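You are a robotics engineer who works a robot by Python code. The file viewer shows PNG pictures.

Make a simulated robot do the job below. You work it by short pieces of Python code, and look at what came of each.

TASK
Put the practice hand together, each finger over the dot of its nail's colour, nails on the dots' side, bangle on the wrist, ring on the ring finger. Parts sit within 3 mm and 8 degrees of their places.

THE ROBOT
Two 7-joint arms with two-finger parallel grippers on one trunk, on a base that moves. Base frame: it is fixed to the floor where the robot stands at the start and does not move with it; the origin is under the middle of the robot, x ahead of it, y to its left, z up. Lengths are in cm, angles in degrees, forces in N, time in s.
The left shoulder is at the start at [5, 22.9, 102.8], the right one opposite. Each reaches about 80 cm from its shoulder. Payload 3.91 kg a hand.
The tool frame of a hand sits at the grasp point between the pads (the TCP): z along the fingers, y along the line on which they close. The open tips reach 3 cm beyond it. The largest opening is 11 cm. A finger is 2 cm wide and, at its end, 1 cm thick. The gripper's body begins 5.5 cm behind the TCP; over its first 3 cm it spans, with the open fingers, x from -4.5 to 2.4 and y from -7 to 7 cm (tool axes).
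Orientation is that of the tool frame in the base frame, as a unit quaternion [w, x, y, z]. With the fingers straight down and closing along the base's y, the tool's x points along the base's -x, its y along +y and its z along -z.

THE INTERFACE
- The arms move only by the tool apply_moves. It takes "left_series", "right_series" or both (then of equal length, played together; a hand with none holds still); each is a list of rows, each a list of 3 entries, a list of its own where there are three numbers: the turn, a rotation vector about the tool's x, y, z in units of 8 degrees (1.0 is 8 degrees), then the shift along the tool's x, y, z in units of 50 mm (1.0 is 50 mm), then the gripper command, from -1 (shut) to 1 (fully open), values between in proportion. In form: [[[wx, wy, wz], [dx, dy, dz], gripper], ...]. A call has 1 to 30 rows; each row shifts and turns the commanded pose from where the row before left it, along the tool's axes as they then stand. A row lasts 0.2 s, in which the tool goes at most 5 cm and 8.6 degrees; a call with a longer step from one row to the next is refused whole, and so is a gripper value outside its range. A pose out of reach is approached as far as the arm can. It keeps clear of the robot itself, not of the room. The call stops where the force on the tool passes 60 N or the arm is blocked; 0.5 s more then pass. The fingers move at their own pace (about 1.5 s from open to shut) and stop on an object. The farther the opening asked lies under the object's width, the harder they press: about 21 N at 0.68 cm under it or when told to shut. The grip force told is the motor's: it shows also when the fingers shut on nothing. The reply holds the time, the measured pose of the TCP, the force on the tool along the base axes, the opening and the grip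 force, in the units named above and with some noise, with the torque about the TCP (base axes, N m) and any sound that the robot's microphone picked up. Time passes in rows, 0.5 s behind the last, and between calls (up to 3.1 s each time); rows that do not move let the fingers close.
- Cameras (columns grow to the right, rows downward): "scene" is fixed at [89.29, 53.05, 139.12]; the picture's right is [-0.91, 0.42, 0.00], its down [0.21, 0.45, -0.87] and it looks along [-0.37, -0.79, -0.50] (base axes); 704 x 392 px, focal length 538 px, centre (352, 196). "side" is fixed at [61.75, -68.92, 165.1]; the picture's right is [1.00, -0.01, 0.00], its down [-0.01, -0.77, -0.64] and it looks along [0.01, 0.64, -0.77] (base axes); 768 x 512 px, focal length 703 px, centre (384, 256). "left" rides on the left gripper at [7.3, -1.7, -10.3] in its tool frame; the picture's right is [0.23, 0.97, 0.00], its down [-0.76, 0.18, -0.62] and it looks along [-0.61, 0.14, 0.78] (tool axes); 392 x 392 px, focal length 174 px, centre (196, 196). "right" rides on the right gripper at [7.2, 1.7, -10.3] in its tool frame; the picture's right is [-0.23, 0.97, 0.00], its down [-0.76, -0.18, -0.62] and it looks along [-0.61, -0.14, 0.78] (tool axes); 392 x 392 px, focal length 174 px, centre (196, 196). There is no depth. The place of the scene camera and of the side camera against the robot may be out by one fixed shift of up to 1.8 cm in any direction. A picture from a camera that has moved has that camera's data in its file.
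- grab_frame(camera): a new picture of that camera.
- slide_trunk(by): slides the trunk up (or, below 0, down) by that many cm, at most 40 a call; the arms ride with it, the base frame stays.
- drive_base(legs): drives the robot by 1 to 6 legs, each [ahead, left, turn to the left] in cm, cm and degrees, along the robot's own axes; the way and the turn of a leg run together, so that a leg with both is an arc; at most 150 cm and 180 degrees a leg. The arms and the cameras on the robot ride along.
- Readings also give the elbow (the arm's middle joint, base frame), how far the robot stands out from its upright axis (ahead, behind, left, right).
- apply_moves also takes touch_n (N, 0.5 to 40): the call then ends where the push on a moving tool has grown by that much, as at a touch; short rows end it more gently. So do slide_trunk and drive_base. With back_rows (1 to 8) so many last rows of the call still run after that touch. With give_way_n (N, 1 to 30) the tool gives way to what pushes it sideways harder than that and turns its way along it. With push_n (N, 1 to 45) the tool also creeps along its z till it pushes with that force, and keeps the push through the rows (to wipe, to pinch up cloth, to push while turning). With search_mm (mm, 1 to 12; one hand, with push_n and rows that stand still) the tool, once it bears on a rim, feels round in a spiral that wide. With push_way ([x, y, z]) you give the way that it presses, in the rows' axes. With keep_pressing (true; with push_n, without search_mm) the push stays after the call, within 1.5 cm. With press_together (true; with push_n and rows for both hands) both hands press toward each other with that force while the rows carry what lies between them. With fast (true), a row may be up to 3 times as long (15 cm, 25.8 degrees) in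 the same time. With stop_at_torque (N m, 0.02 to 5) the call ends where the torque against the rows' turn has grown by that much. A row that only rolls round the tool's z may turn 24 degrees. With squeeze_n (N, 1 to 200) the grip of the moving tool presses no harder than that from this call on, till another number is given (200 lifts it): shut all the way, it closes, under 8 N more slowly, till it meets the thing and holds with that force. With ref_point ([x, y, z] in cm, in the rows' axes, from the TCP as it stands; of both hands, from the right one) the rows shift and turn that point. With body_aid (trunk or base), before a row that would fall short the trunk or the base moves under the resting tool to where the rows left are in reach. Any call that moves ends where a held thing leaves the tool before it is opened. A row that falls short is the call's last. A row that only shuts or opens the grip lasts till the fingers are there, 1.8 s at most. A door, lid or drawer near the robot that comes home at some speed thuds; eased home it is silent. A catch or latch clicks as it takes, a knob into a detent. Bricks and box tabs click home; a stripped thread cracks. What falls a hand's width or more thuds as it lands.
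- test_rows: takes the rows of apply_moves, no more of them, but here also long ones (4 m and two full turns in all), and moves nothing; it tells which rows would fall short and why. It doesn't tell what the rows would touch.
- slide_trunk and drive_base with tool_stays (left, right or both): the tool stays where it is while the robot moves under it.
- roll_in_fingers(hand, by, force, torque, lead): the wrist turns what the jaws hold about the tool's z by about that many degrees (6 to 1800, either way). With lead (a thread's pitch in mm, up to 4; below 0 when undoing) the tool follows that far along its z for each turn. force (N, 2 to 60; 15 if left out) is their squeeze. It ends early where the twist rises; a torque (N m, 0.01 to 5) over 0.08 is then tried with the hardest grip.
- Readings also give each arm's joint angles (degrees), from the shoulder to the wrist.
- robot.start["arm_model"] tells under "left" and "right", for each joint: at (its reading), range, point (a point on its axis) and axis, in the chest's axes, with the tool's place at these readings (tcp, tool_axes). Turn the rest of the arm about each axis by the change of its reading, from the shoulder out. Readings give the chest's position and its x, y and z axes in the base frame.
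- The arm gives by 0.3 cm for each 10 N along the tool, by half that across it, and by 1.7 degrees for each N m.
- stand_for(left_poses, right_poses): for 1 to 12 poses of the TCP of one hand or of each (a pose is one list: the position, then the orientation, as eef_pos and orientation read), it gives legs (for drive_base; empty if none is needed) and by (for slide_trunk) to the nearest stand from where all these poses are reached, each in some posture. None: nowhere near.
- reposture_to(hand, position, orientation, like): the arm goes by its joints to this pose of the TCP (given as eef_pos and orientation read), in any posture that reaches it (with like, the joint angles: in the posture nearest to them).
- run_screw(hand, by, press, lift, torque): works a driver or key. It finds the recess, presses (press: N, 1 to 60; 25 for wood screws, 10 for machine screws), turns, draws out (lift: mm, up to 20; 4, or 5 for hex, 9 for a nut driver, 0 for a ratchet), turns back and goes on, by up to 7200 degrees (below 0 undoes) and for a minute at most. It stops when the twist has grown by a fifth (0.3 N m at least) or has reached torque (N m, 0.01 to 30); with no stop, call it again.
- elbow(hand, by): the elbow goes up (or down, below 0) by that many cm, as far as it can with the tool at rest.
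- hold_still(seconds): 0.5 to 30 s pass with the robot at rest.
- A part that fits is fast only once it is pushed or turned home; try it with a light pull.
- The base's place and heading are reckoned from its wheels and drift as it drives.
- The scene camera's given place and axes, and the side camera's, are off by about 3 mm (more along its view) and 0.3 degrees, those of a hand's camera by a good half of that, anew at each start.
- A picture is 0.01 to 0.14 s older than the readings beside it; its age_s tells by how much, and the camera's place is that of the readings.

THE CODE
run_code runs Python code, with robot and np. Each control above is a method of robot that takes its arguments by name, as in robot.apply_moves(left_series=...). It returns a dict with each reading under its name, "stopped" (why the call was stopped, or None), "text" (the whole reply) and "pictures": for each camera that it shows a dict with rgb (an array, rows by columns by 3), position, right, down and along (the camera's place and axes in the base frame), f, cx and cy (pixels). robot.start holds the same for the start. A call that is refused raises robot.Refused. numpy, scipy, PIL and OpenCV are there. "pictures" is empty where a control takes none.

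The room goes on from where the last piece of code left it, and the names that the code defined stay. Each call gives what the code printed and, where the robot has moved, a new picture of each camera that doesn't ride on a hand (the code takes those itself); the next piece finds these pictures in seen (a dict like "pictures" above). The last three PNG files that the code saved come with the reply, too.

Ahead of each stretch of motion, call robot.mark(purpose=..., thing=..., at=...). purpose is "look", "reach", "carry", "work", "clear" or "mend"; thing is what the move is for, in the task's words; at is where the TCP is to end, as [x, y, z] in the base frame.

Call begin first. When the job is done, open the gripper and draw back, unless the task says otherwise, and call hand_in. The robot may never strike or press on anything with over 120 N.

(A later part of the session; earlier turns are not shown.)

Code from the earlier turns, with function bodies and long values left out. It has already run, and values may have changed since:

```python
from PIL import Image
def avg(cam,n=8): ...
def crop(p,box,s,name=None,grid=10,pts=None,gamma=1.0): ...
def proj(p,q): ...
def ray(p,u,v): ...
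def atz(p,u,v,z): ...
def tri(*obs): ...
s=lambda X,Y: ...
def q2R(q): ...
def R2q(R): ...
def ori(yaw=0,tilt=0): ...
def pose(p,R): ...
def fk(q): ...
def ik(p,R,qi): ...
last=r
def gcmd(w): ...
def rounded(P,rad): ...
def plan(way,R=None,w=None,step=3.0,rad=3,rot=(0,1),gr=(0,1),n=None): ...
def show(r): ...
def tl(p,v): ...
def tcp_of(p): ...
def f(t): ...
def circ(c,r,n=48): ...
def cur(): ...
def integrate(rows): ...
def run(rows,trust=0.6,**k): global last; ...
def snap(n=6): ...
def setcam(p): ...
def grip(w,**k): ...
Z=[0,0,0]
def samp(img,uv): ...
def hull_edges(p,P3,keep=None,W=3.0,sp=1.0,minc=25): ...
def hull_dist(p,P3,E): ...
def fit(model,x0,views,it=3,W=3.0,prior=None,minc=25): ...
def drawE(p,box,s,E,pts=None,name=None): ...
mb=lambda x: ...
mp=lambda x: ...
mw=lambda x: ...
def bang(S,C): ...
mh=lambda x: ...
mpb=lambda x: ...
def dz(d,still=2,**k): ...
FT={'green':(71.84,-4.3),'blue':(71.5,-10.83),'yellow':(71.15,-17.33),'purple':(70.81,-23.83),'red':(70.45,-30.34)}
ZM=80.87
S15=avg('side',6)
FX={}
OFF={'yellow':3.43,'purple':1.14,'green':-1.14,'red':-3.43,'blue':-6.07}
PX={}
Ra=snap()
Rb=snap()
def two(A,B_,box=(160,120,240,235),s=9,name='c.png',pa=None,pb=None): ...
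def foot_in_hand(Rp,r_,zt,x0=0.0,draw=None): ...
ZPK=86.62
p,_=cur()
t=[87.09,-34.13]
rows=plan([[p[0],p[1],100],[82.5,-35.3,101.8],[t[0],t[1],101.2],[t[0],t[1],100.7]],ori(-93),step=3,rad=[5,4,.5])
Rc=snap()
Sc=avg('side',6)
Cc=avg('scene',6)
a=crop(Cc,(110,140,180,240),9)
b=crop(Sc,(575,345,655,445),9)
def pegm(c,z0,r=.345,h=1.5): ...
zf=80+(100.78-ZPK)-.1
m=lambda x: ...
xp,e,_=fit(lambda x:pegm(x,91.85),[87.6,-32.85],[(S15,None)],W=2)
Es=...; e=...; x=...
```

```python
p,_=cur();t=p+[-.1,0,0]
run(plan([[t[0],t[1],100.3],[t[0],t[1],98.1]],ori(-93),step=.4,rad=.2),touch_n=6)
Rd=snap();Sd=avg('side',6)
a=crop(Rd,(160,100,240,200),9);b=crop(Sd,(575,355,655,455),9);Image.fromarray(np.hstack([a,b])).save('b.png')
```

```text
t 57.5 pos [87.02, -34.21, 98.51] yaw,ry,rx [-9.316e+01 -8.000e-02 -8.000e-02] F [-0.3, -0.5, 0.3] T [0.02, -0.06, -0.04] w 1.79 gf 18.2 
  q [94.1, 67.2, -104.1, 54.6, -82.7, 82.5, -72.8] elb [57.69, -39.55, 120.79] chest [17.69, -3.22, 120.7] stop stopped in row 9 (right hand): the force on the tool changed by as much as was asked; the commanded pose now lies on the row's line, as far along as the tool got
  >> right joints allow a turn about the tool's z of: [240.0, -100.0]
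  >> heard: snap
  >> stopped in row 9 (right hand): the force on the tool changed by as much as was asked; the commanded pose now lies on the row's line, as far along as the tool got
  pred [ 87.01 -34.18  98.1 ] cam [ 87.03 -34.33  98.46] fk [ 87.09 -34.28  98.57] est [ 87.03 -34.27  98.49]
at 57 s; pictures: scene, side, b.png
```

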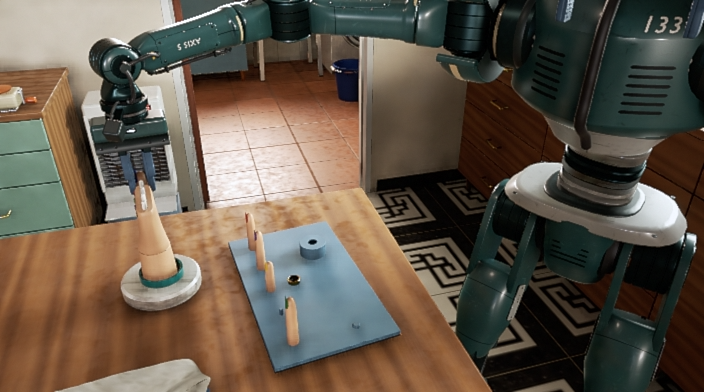

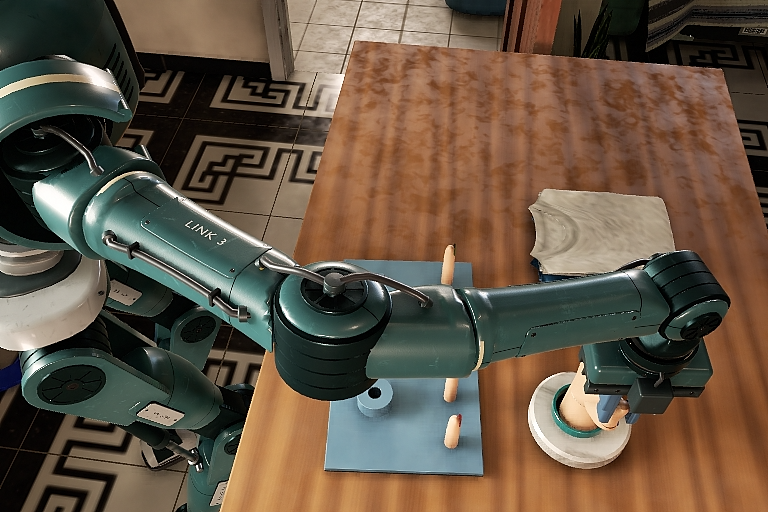

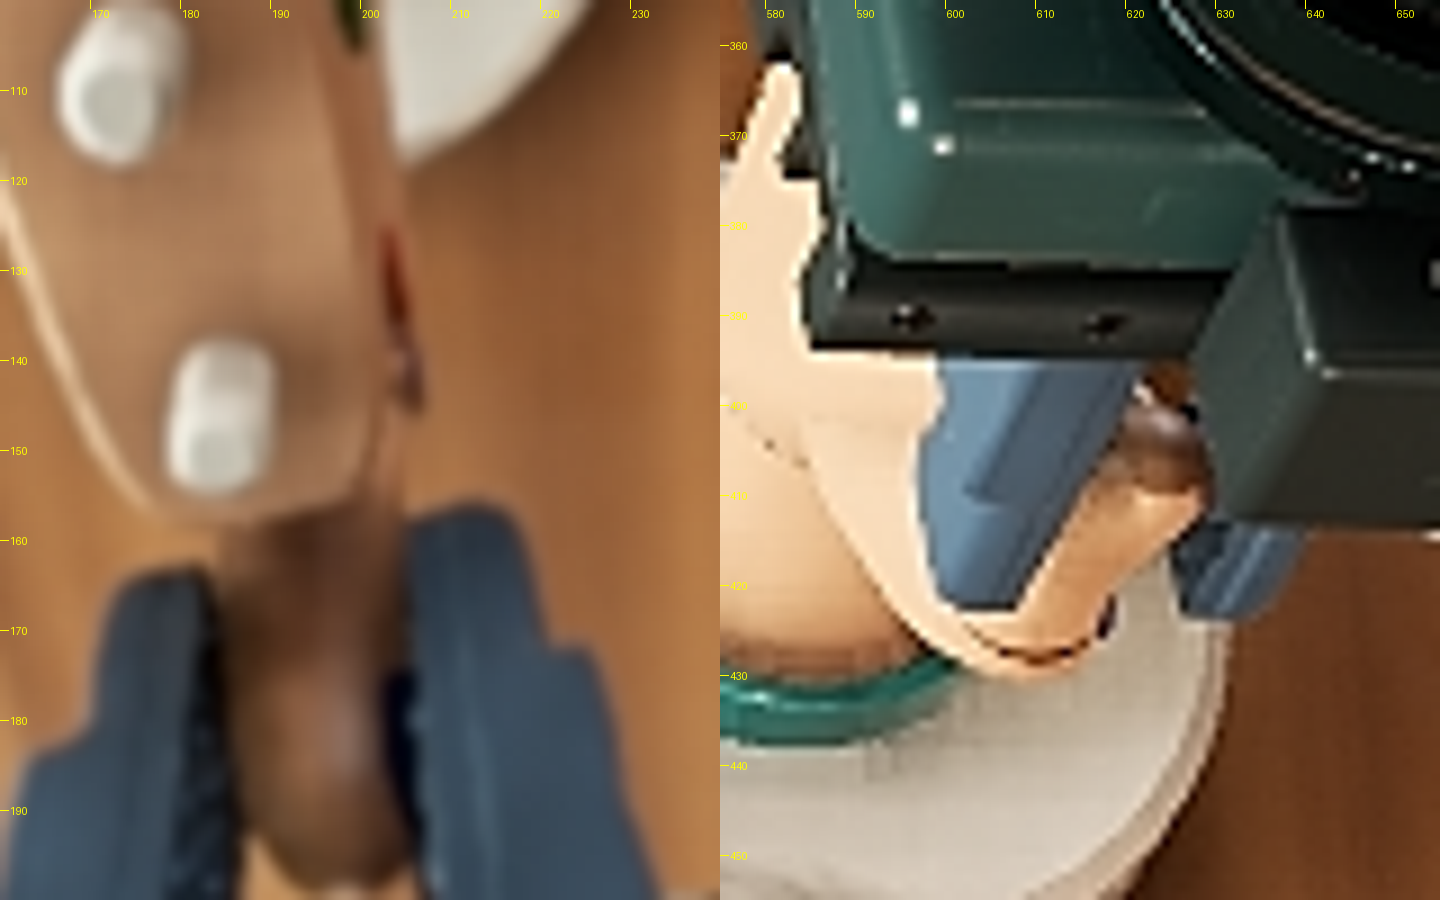

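```python
def pull(name):
    p,_=cur();robot.mark(purpose='work',thing=name,at=p.round(2).tolist());z0=last['right_eef_pos'][2]
    dz(.22,trust=1);ok=last['right_force'][2]<-1.8;print('PULL',last['right_force'][2],'rose',round(last['right_eef_pos'][2]-z0,2),ok);return ok
def nm(k): return 'finger with the %s nail'%k
def release_and_go(old,zc,new,t,zt=86.65,w=3.4,wr=3.2):
    p,_=cur();robot.mark(purpose='clear',thing=old,at=[p[0],p[1],zc]);grip(wr)
    robot.mark(purpose='reach',thing=new,at=[t[0],t[1],zt])
    run(plan([[p[0],p[1],zc+2],[t[0],t[1],min(zc,101)],[t[0],t[1],zt]],ori(-93),w,step=3.2,rad=[2.5,5],gr=(.3,.6)))
if pull(nm('blue')):
    release_and_go(nm('blue'),103.5,nm('red'),[70.46,-30.42])
    Ra=snap();crop(Ra,(160,120,240,235),9,'c.png',pts=circ([*FT['red'],ZM],.87,16));print(foot_in_hand(Ra,.87,Ra['tcp'][2]-ZM,0.1,'a.png'))
    Se=avg('side',4);crop(Se,(555,305,645,440),7,'b.png')
```

```text
t 58.1 pos [87.0, -34.2, 98.52] yaw,ry,rx [-9.316e+01 -8.000e-02 -8.000e-02] F [2.6, -1.1, -2.4] T [-0.09, -0.08, -0.04] w 1.79 gf 18.1 
  q [94.2, 67.4, -104.1, 55.1, -82.9, 82.4, -72.5] elb [57.51, -39.66, 121.26] chest [17.74, -3.23, 120.7] stop None
  >> right joints allow a turn about the tool's z of: [240.0, -100.0]
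  pred [ 87.03 -34.27  98.71] cam [ 87.02 -34.33  98.47] fk [ 87.09 -34.25  98.56] est [ 87.03 -34.27  98.71]
PULL -2.4 rose 0.01 True
t 58.7 pos [87.04, -34.27, 98.68] yaw,ry,rx [-9.316e+01 -8.000e-02 -8.000e-02] F [0.7, 0.3, 0.4] T [-0.01, -0.02, -0.01] w 3.22 gf 0.0 
  q [94.3, 67.3, -104.1, 55.0, -83.0, 82.6, -72.5] elb [57.54, -39.7, 121.26] chest [17.7, -3.22, 120.71] stop None
  >> right joints allow a turn about the tool's z of: [240.0, -100.0]
  pred [ 87.03 -34.27  98.71] cam [ 86.93 -34.08  98.6 ] fk [ 87.07 -34.24  98.68] est [ 87.01 -34.23  98.68]
t 62.2 pos [70.4, -30.38, 86.65] yaw,ry,rx [-93.08   0.16   0.  ] F [0.0, 0.9, 0.1] T [0.01, 0.03, -0.03] w 3.22 gf 0.1 
  q [83.8, 87.3, -111.4, 101.5, -96.1, 63.1, -43.9] elb [49.92, -47.11, 119.89] chest [17.71, -3.22, 120.71] stop None
  >> right joints allow a turn about the tool's z of: [210.0, -120.0]
  pred [ 70.46 -30.42  86.65] cam [ 70.37 -30.46  86.8 ] fk [ 70.51 -30.39  86.85] est [ 70.43 -30.42  86.68]
(array([-0.03817268,  0.00730129]), np.float64(0.12650232842517026))
at 62 s; pictures: scene, side, c.png, a.png, b.png
```

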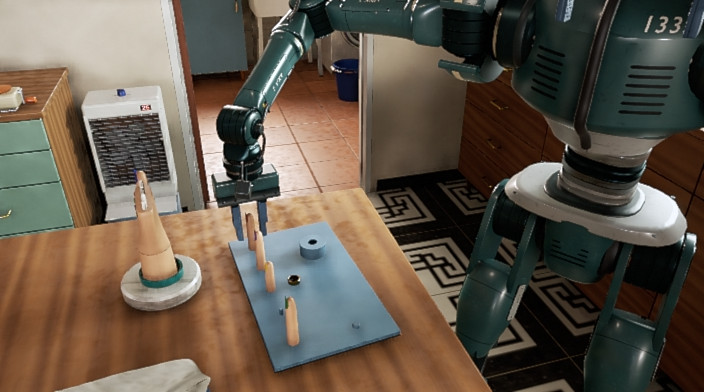

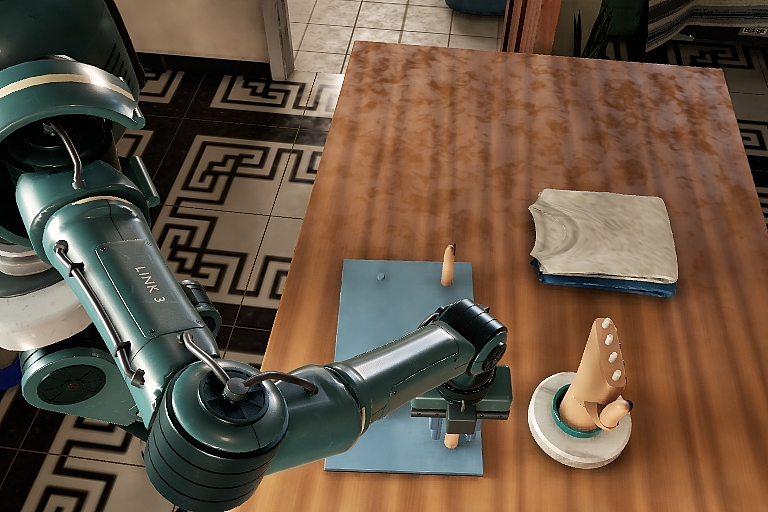

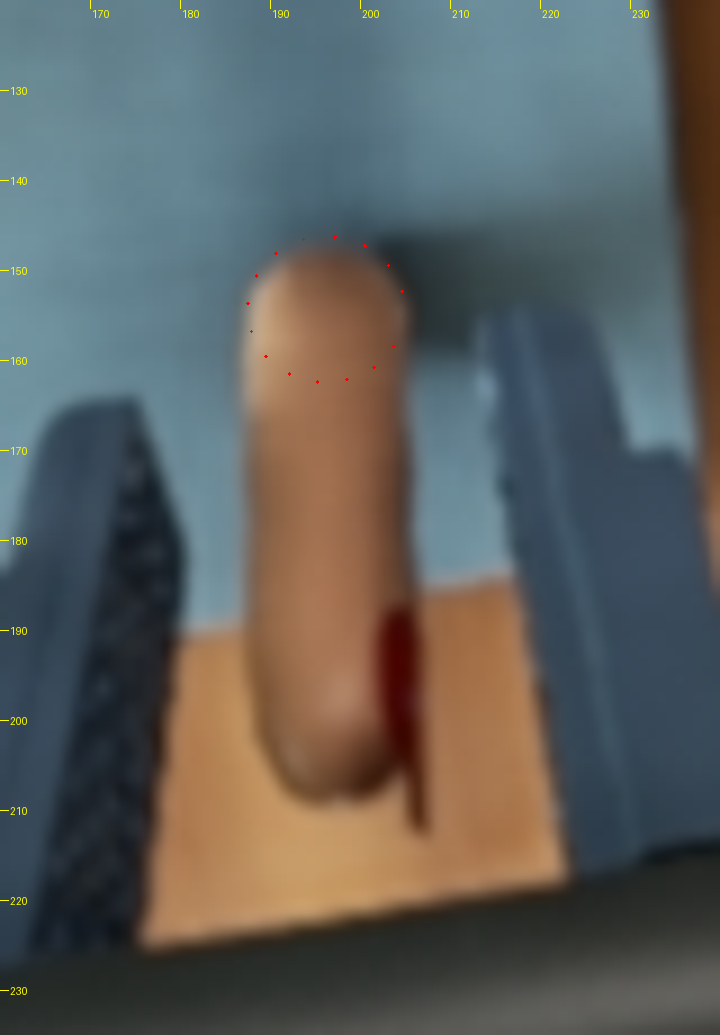

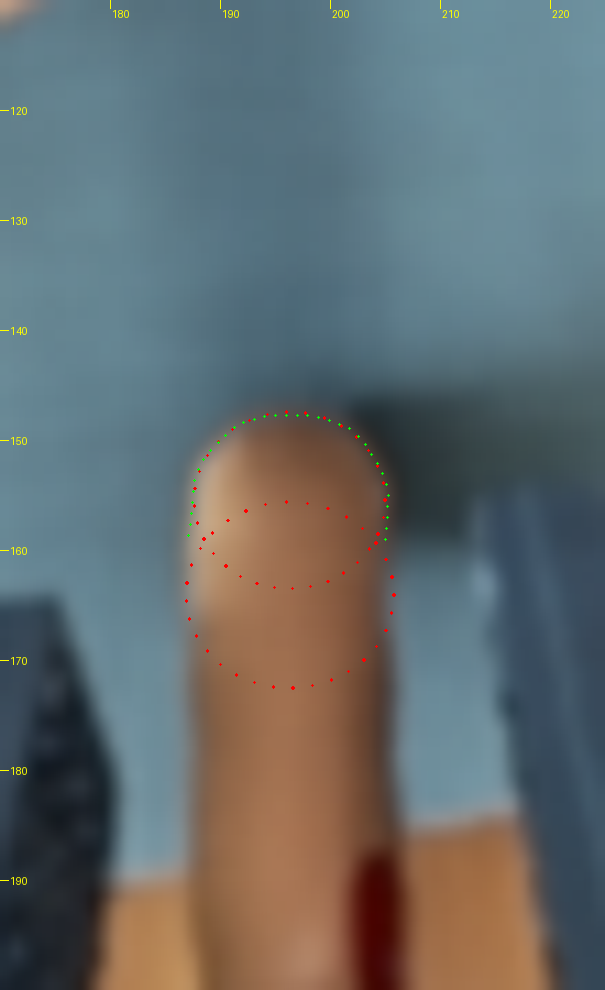

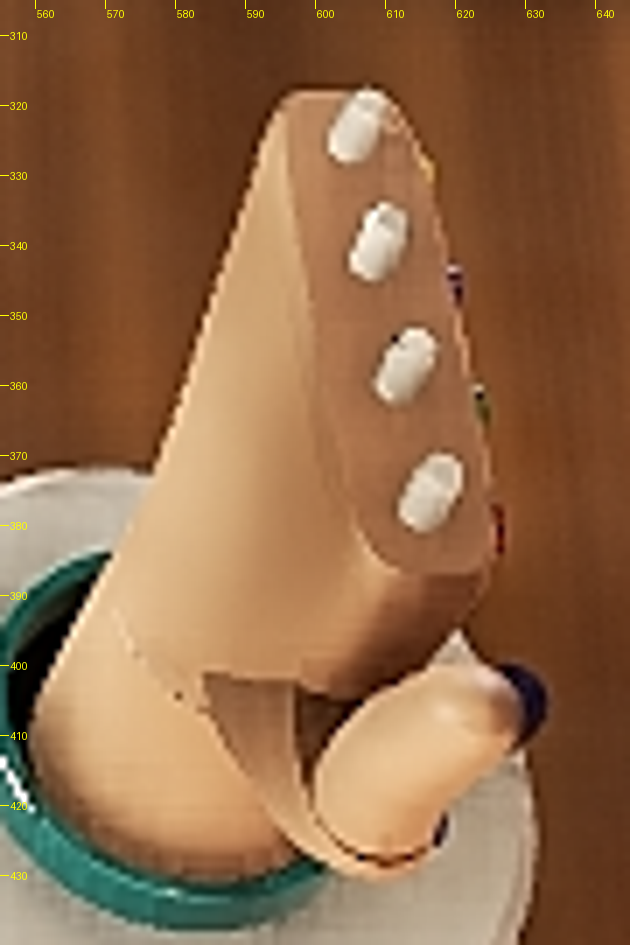

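```python
PEG={'red':(87.23,-30.88),'green':(87.37,-28.62),'purple':(87.5,-26.36),'yellow':(87.63,-24.1)}
RAD={k:FX[k][2] for k in FX}
def grip_finger(k):
    global Rb,fih,ZPK,ZT
    d=2*RAD[k];run([[Z,Z,gcmd(w)] for w in(d+.55,d+.15,d-.25,0)])
    Rb=snap();ZPK=(Rb['tcp'][2]+last['right_eef_pos'][2])/2;ZT=ZPK-ZM
    fih,e=foot_in_hand(Rb,RAD[k],ZT,0);print('foot in hand',fih,e)
    return abs(last['right_grip_width']-d+.12)<.3 and abs(fih[1])<.2 and abs(fih[0])<.5
def hover_check(k,others=()):
    global Rc,Sc,Cc
    Rc=snap();Sc=avg('side',4);Cc=avg('scene',4)
    out={}
    for j in (k,)+tuple(others):
        try:
            x,e,Es=fit(lambda x:pegm(x,97.5),PEG[j],[(Rc,(lambda q,n:q[1]<proj(Rc,[*PEG[j],97.7])[1]) if j==k else None)],W=2.5,minc=12)
            out[j]=Rc['R'].inv().apply(np.r_[x,97.5]-Rc['tcp']);print('peg',j,x.round(2),round(e,2),'tool',out[j].round(2),'-> target',round(out[j][0]-(OFF[j]-OFF[k])*2.25/2.286,2))
        except Exception as ex: print(j,ex)
    fp=[tl(Rc,q) for q in circ([*fih,ZT],RAD[k],24)]
    two(Rb,Rc,(160,100,240,220),pb=fp+[tl(Rc,q) for q in circ([*fih,Rc['tcp'][2]-97.5],.345,12)])
    a=crop(Cc,(110,130,180,230),9);b=crop(Sc,(575,295,655,395),9);Image.fromarray(np.hstack([a,b])).save('b.png')
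    return out
k='red'
if grip_finger(k):
    p,R=cur();t=np.r_[PEG[k],0]-ori(-93).apply([*fih,0])
    robot.mark(purpose='carry',thing=nm(k),at=[t[0],t[1],103.4])
    run(plan([[p[0],p[1],103],[t[0]-3,t[1],107.8],[t[0],t[1],107.2],[t[0],t[1],105.7]],ori(-93),step=3,rad=[8,3,1]))
    hover_check(k,('green','purple'))
```

```text
t 63.8 pos [70.4, -30.38, 86.65] yaw,ry,rx [-93.08   0.16   0.  ] F [-0.2, 0.2, -0.9] T [0.01, -0.02, 0.0] w 1.56 gf 21.0 
  q [83.7, 87.3, -111.4, 101.5, -96.2, 63.1, -43.9] elb [49.92, -47.11, 119.89] chest [17.7, -3.22, 120.71] stop None
  >> right joints allow a turn about the tool's z of: [210.0, -120.0]
  pred [ 70.43 -30.42  86.68] cam [ 70.37 -30.46  86.79] fk [ 70.47 -30.44  86.8 ] est [ 70.41 -30.42  86.7 ]
foot in hand [-0.04199864 -0.00221501] 0.13182077717820562
t 67.3 pos [87.19, -30.73, 105.65] yaw,ry,rx [-93.08   0.16   0.  ] F [0.0, 0.0, -0.7] T [-0.01, -0.01, -0.02] w 1.56 gf 20.7 
  q [101.1, 64.9, -100.1, 56.9, -86.0, 92.7, -67.9] elb [58.4, -38.79, 123.26] chest [17.7, -3.22, 120.71] stop None
  >> right joints allow a turn about the tool's z of: [240.0, -100.0]
  pred [ 87.23 -30.84 105.7 ] cam [ 87.1  -30.67 105.79] fk [ 87.19 -30.78 105.71] est [ 87.2  -30.78 105.71]
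peg red [ 87.13 -31.06] 0.33 tool [-0.28 -0.04  8.21] -> target -0.28
peg green [ 87.42 -28.72] 0.25 tool [2.07 0.12 8.21] -> target -0.18
peg purple [ 87.56 -26.42] 0.18 tool [4.37 0.14 8.21] -> target -0.13
at 67 s; pictures: scene, side, c.png, b.png
```

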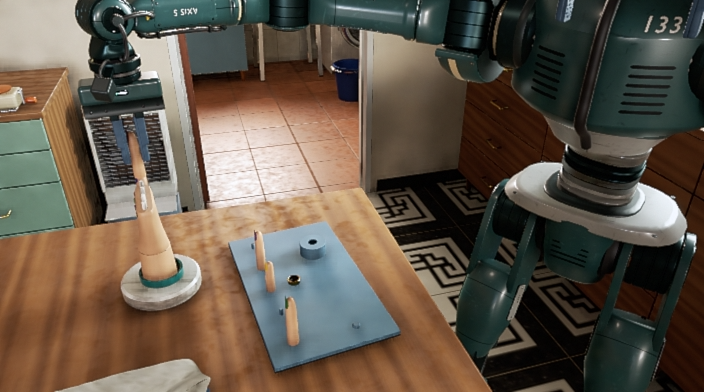

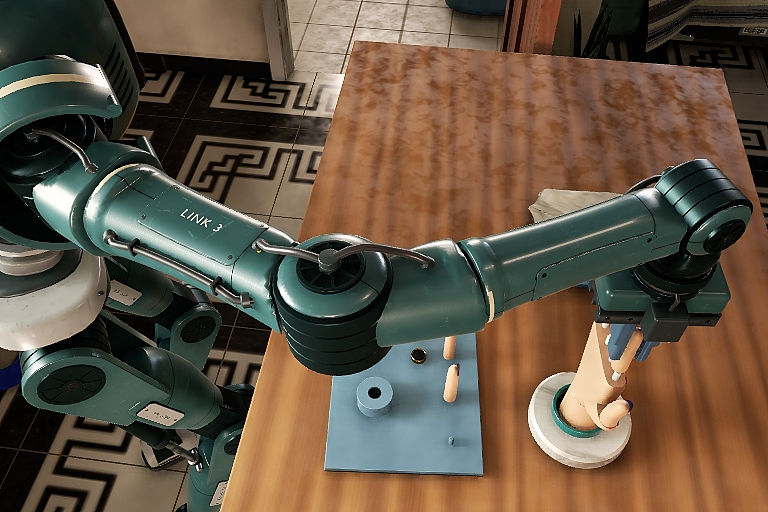

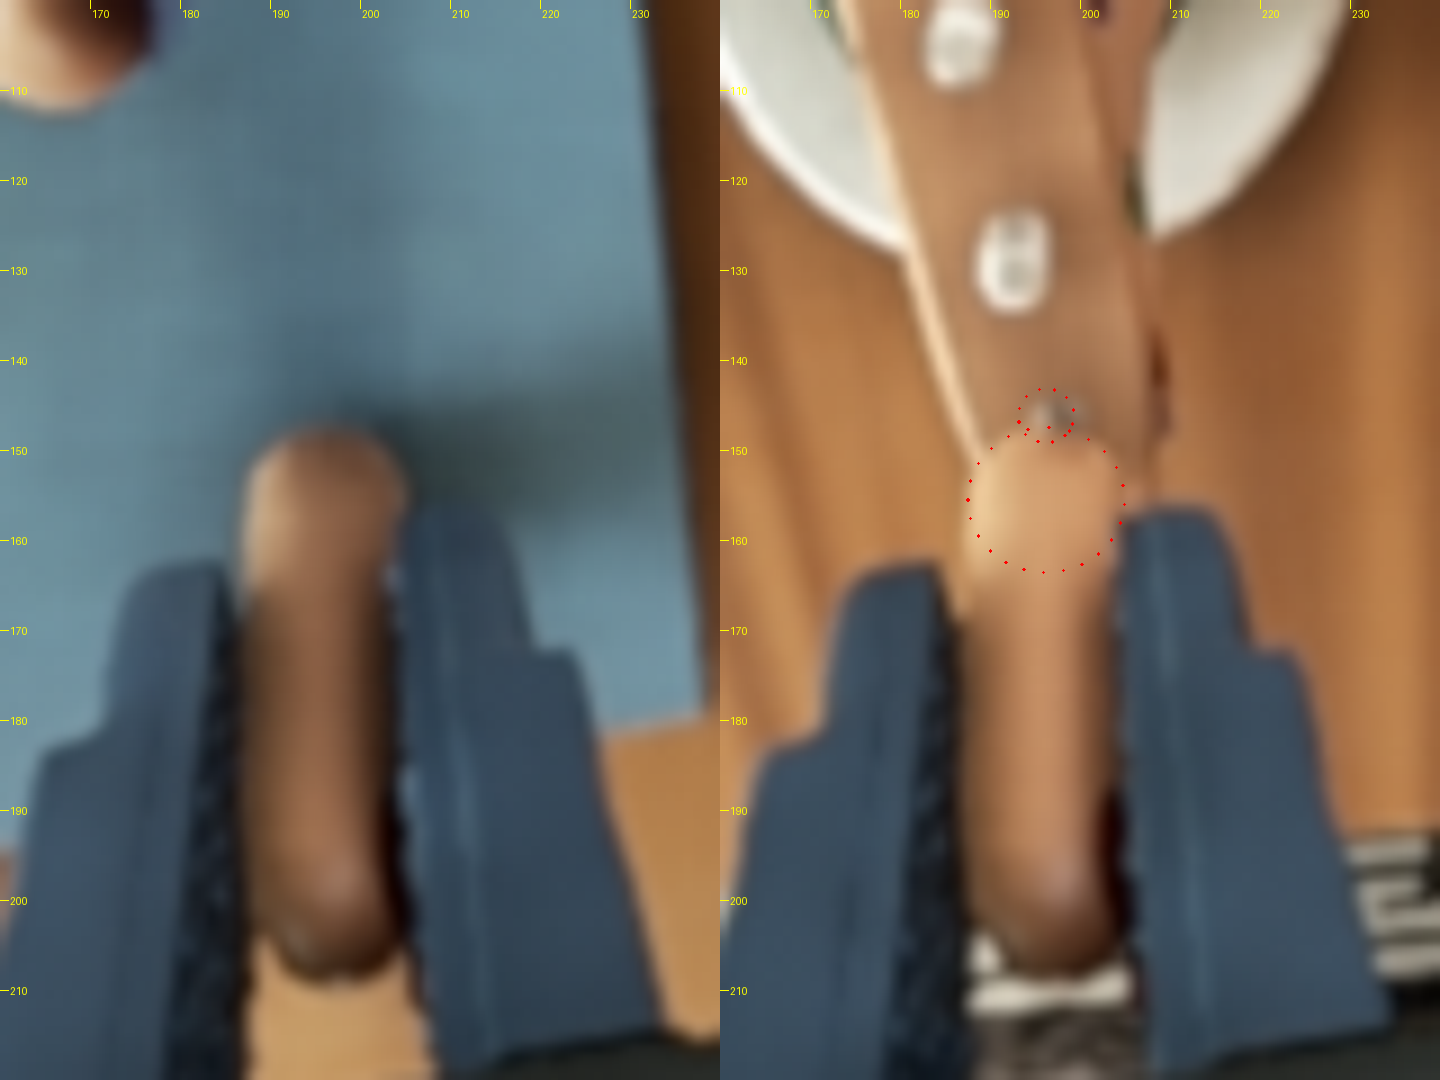

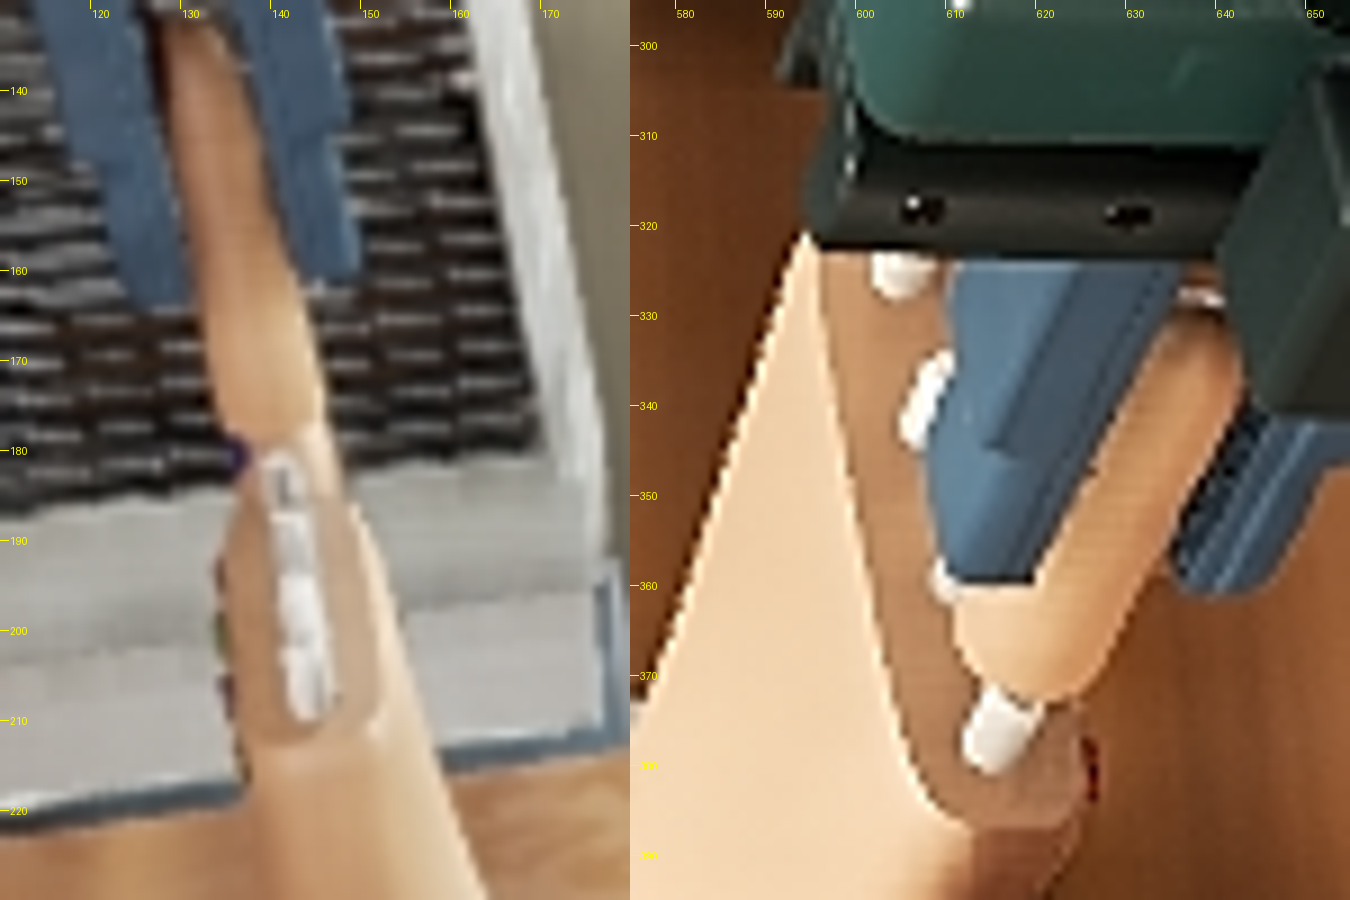

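```python
def side_check(k,keep=None):
    zf=80+(Rc['tcp'][2]-ZPK)
    xp,e,_=fit(lambda x:pegm(x,96.73),PX[k][:2],[(Se,None)],W=2)
    m=lambda x:circ([x[0],x[1],zf],RAD[k],32)+circ([x[0],x[1],zf+1.8],RAD[k],32)
    v0=proj(Sc,[*xp,zf+.7])[1]
    x,e,Es=fit(m,xp,[(Sc,keep or (lambda q,n:q[1]>v0))],W=2.5,minc=15);print('side: peg',xp.round(2),'foot',x.round(2),round(e,2),'move',(xp-x).round(2))
    u,v=proj(Sc,[*xp,zf]).astype(int);drawE(Sc,(u-25,v-25,u+25,v+25),14,Es[0],m(x),'a.png');return xp-x
side_check('red')
```

```text
side: peg [ 87.72 -30.27] foot [ 87.61 -30.09] 0.19 move [ 0.1  -0.19]
at 67 s; pictures: a.png
```

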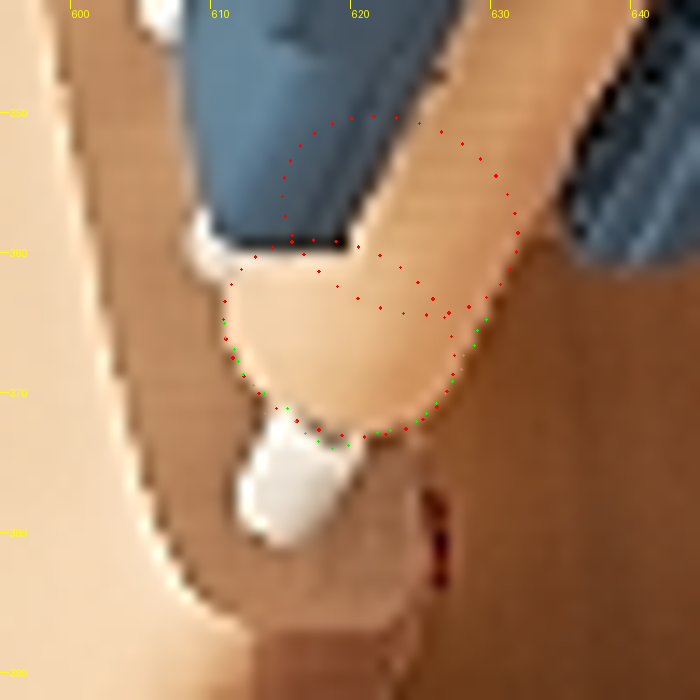

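```python
def insert(dx,dy):
    global Rd,Sd
    p,_=cur();t=p+[dx,dy,0];zs=97.6+ZT
    run(plan([[t[0],t[1],p[2]-.4],[t[0],t[1],zs-.45]],ori(-93),step=.4,rad=.2),touch_n=6)
    print('expected seat',round(zs,2))
    Rd=snap(3);Sd=avg('side',3)
    a=crop(Rd,(160,120,240,220),9);b=crop(Sd,(575,295,655,395),9);Image.fromarray(np.hstack([a,b])).save('b.png')
    return 'snap' in last['text'] and abs(cur()[0][2]-zs)<.3
print(insert(.1,-.17))
```

```text
t 69.7 pos [87.25, -30.97, 103.45] yaw,ry,rx [-9.308e+01  8.000e-02 -8.000e-02] F [-0.5, -1.3, 1.1] T [-0.01, 0.03, -0.02] w 1.56 gf 20.5 
  q [98.2, 65.1, -100.1, 56.8, -85.6, 89.9, -68.2] elb [58.25, -38.73, 122.4] chest [17.69, -3.21, 120.71] stop stopped in row 10 (right hand): the force on the tool changed by as much as was asked; the commanded pose now lies on the row's line, as far along as the tool got
  >> right joints allow a turn about the tool's z of: [240.0, -100.0]
  >> heard: snap
  >> stopped in row 10 (right hand): the force on the tool changed by as much as was asked; the commanded pose now lies on the row's line, as far along as the tool got
  pred [ 87.3  -30.95 102.95] cam [ 87.19 -30.86 103.42] fk [ 87.27 -30.94 103.47] est [ 87.22 -30.91 103.44]
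expected seat 103.4
True
at 70 s; pictures: scene, side, b.png
```

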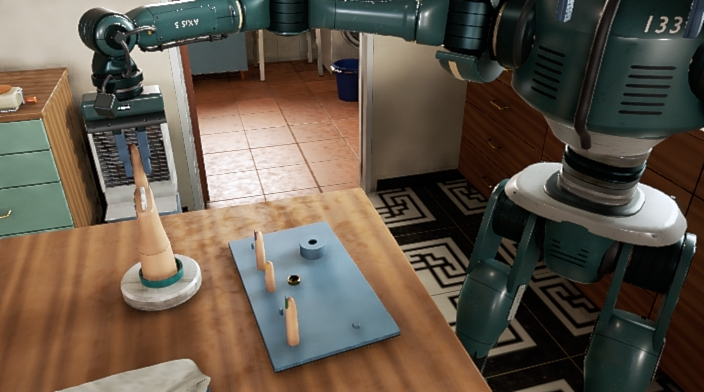

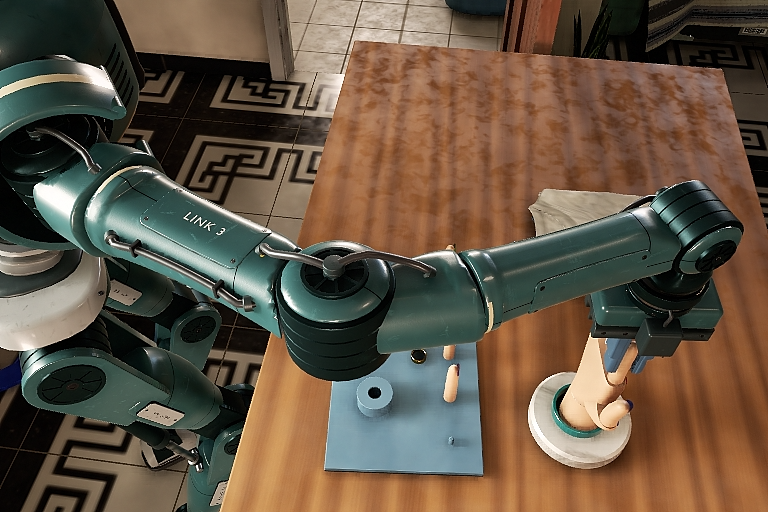

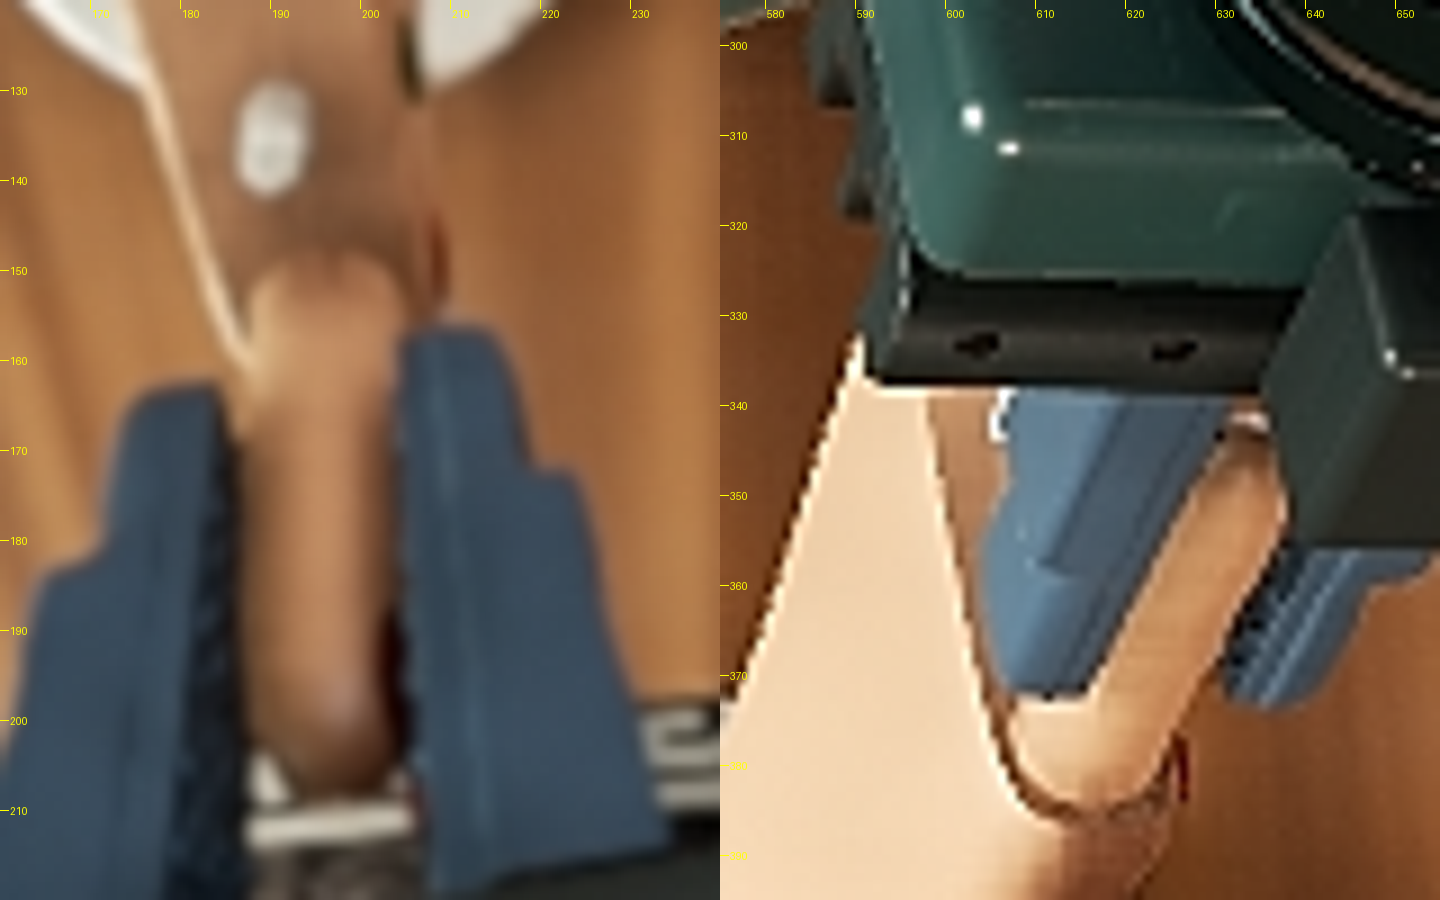

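```python
def pull(name,d=.28):
    p,_=cur();robot.mark(purpose='work',thing=name,at=p.round(2).tolist());z0=last['right_eef_pos'][2]
    dz(d,trust=1);ok=last['right_force'][2]<-1.5;print('PULL',last['right_force'][2],'rose',round(last['right_eef_pos'][2]-z0,2),ok);return ok
PEG={'red':(87.26,-30.98),'green':(87.39,-28.71),'purple':(87.52,-26.44),'yellow':(87.65,-24.17)}
if pull(nm('red')):
    p,_=cur();robot.mark(purpose='clear',thing=nm('red'),at=[p[0]+.25,p[1]+4.8,104]);grip(3.2)
    t=[70.8,-23.87];robot.mark(purpose='reach',thing=nm('purple')+' (ring finger)',at=[*t,86.65])
    run(plan([[p[0]+.25,p[1]+4.8,104.2],[*t,101],[*t,86.65]],ori(-93),3.2,step=2.8,rad=[2,6]))
    Ra=snap();crop(Ra,(160,120,240,235),9,'c.png',pts=circ([*FT['purple'],ZM],.8,16));print(foot_in_hand(Ra,RAD['purple'],Ra['tcp'][2]-ZM,0.,'a.png'))
    Sf=avg('side',4);crop(Sf,(555,305,655,440),7,'b.png')
```

```text
t 70.4 pos [87.37, -30.89, 103.51] yaw,ry,rx [-92.92   0.49  -0.15] F [-2.2, 1.3, -4.1] T [0.01, 0.1, 0.1] w 1.56 gf 21.0 
  q [98.2, 64.7, -100.0, 56.1, -85.6, 90.2, -68.6] elb [58.18, -38.52, 122.53] chest [17.72, -3.24, 120.71] stop None
  >> right joints allow a turn about the tool's z of: [240.0, -100.0]
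  pred [ 87.22 -30.91 103.72] cam [ 87.21 -30.79 103.45] fk [ 87.4  -30.96 103.55] est [ 87.22 -30.91 103.72]
PULL -4.1 rose 0.06 True
t 71.8 pos [87.35, -30.91, 103.51] yaw,ry,rx [-9.275e+01  3.200e-01  1.000e-02] F [0.6, 0.6, 0.4] T [0.0, 0.01, 0.01] w 3.26 gf 0.0 
  q [98.2, 64.8, -100.0, 56.2, -85.6, 90.1, -68.7] elb [58.26, -38.32, 122.14] chest [17.7, -3.22, 120.72] stop None
  >> right joints allow a turn about the tool's z of: [240.0, -100.0]
  pred [ 87.22 -30.91 103.72] cam [ 87.33 -30.93 103.52] fk [ 87.38 -30.97 103.57] est [ 87.27 -30.92 103.63]
t 75.5 pos [71.09, -23.72, 86.74] yaw,ry,rx [-9.292e+01 -2.500e-01  7.000e-02] F [0.1, -0.1, -0.1] T [0.02, -0.01, 0.02] w 3.26 gf 0.1 
  q [84.5, 78.6, -111.8, 102.8, -97.9, 63.5, -33.4] elb [53.82, -44.51, 119.38] chest [17.7, -3.21, 120.72] stop None
  >> right joints allow a turn about the tool's z of: [200.0, -140.0]
  pred [ 70.8  -23.87  86.65] cam [ 70.95 -23.8   86.65] fk [ 71.07 -23.87  86.74] est [ 70.89 -23.83  86.67]
(array([-0.14988325, -0.25431607]), np.float64(0.2158214309267521))
at 76 s; pictures: scene, side, c.png, a.png, b.png
```

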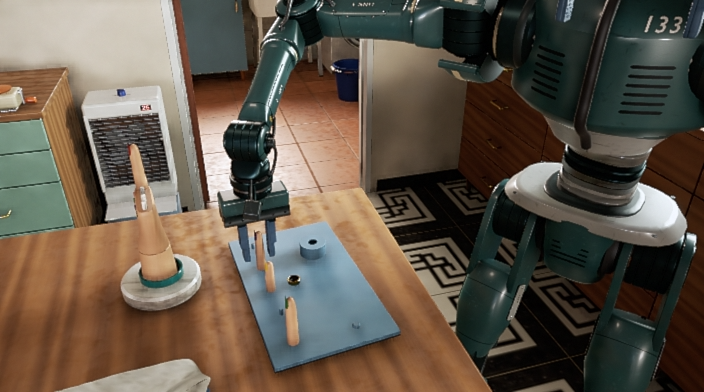

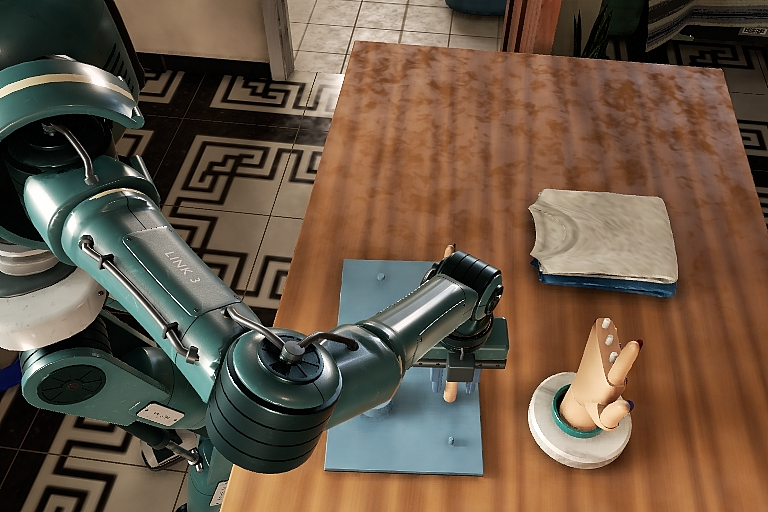

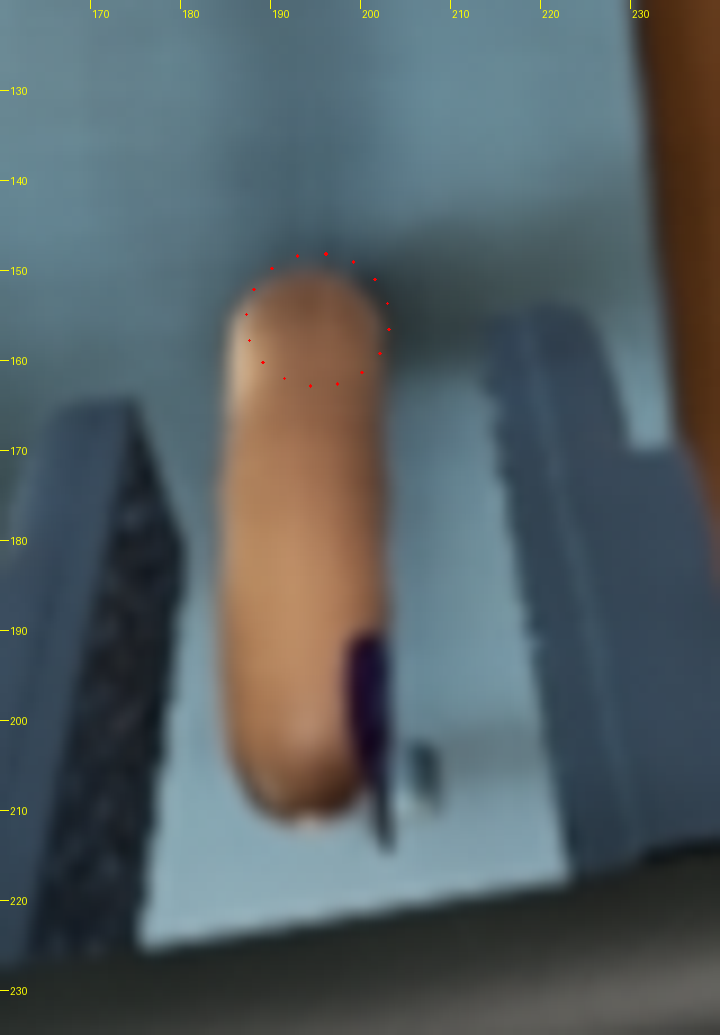

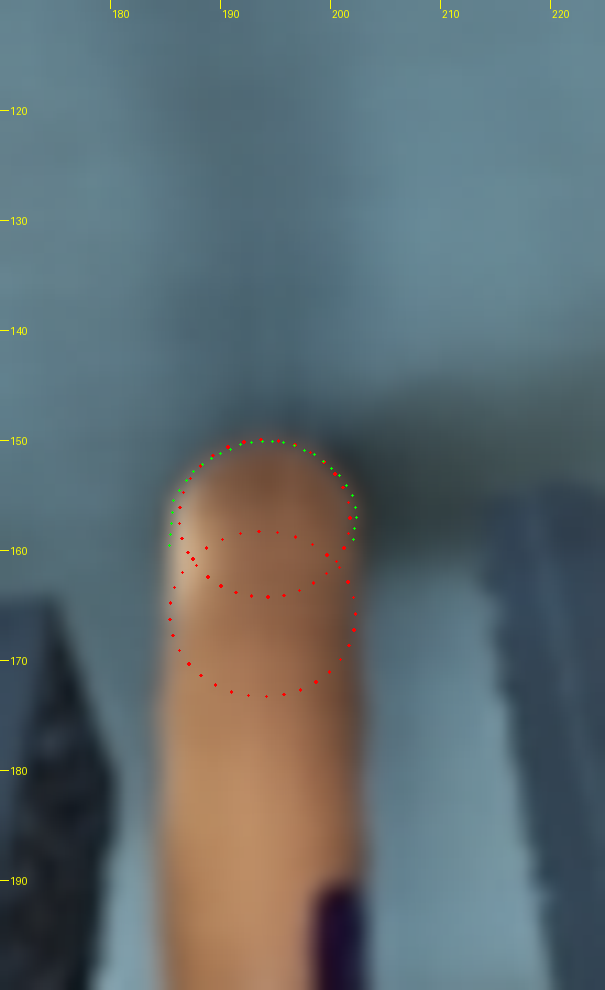

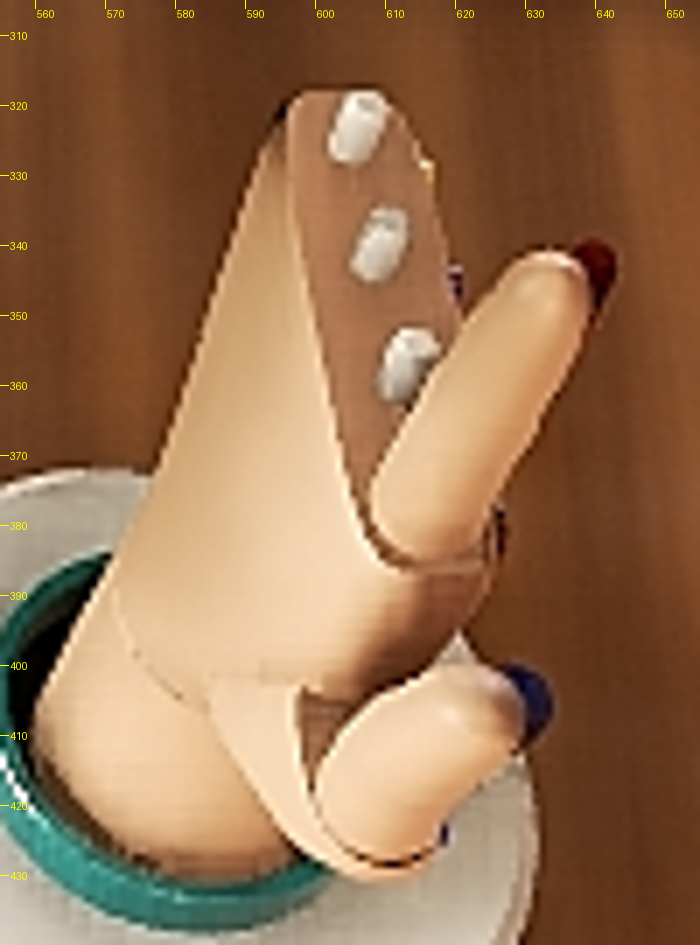

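```python
def foot_r(Rp,zt,x0,r0):
    m=lambda x:[tl(Rp,q) for q in circ([x[0],x[1],zt],x[2],32)+circ([x[0],x[1],zt-1.8],x[2],32)]
    return fit(m,[*x0,r0],[(Rp,lambda q,n:q[1]<proj(Rp,tl(Rp,[x0[0],0,zt-1.5]))[1])],W=3,minc=10)[0]
fr=foot_r(Ra,5.8,(-.15,-.25),.8);print(fr,'red was',foot_r(Rb,5.8,(0,0),.87))
RAD['purple']=.82
def grip_finger(k,sh=(0,0)):
    global Rb,fih,ZPK,ZT
    d=2*RAD[k];rows=[[Z,Z,gcmd(w)] for w in(d+.55,d+.15,d-.25,0)]
    if np.hypot(*sh)>.08: rows=[[Z,[sh[0]/5,sh[1]/5,0],gcmd(d+1.0)]]+rows
    run(rows)
    Rb=snap();ZPK=(Rb['tcp'][2]+last['right_eef_pos'][2])/2;ZT=ZPK-ZM
    fih,e=foot_in_hand(Rb,RAD[k],ZT,0);print('foot in hand',fih,e)
    return abs(last['right_grip_width']-d+.12)<.3 and abs(fih[1])<.2 and abs(fih[0])<.5
def carry_finger(k):
    p,R=cur();t=np.r_[PEG[k],0]-ori(-93).apply([*fih,0])
    robot.mark(purpose='carry',thing=nm(k),at=[t[0],t[1],97.6+ZT])
    run(plan([[p[0],p[1],103],[t[0]-4,t[1]+.2,107.6],[t[0],t[1],107.1],[t[0],t[1],99.9+ZT]],ori(-93),step=3,rad=[8,3,1]))
k='purple'
if grip_finger(k,(-.1,-.25)):
    carry_finger(k);hover_check(k,('yellow',));side_check(k)
```

```text
[-0.21299903 -0.27491776  0.83584994] red was [-0.03084777 -0.00763451  0.86338342]
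t 76.9 pos [70.68, -24.04, 86.62] yaw,ry,rx [-9.292e+01 -2.500e-01  7.000e-02] F [0.2, 0.8, -0.1] T [0.0, -0.04, -0.01] w 1.48 gf 20.8 
  q [84.4, 79.2, -111.8, 103.5, -98.2, 63.5, -33.3] elb [53.36, -44.7, 118.85] chest [17.7, -3.22, 120.72] stop None
  >> right joints allow a turn about the tool's z of: [200.0, -140.0]
  pred [ 70.63 -23.91  86.67] cam [ 70.72 -24.07  86.71] fk [ 70.75 -24.05  86.74] est [ 70.66 -23.97  86.67]
foot in hand [ 0.0325819  -0.02021217] 0.10389555087578238
t 80.3 pos [87.45, -26.37, 105.73] yaw,ry,rx [-92.92  -0.16  -0.17] F [-0.4, 0.2, -0.1] T [-0.04, -0.01, -0.01] w 1.45 gf 20.5 
  q [99.0, 61.0, -97.2, 58.0, -86.9, 93.0, -62.9] elb [59.2, -36.79, 123.08] chest [17.7, -3.22, 120.71] stop None
  >> right joints allow a turn about the tool's z of: [230.0, -110.0]
  pred [ 87.54 -26.47 105.67] cam [ 87.53 -26.29 105.71] fk [ 87.58 -26.48 105.71] est [ 87.52 -26.42 105.69]
peg purple [ 87.39 -26.39] 0.06 tool [ 0.03 -0.14  8.19] -> target 0.03
peg yellow [ 87.59 -24.12] 0.09 tool [ 2.31 -0.06  8.19] -> target 0.05
side: peg [ 87.9  -25.64] foot [ 88.04 -25.67] 0.2 move [-0.14  0.03]
at 80 s; pictures: scene, side, c.png, b.png, a.png
```

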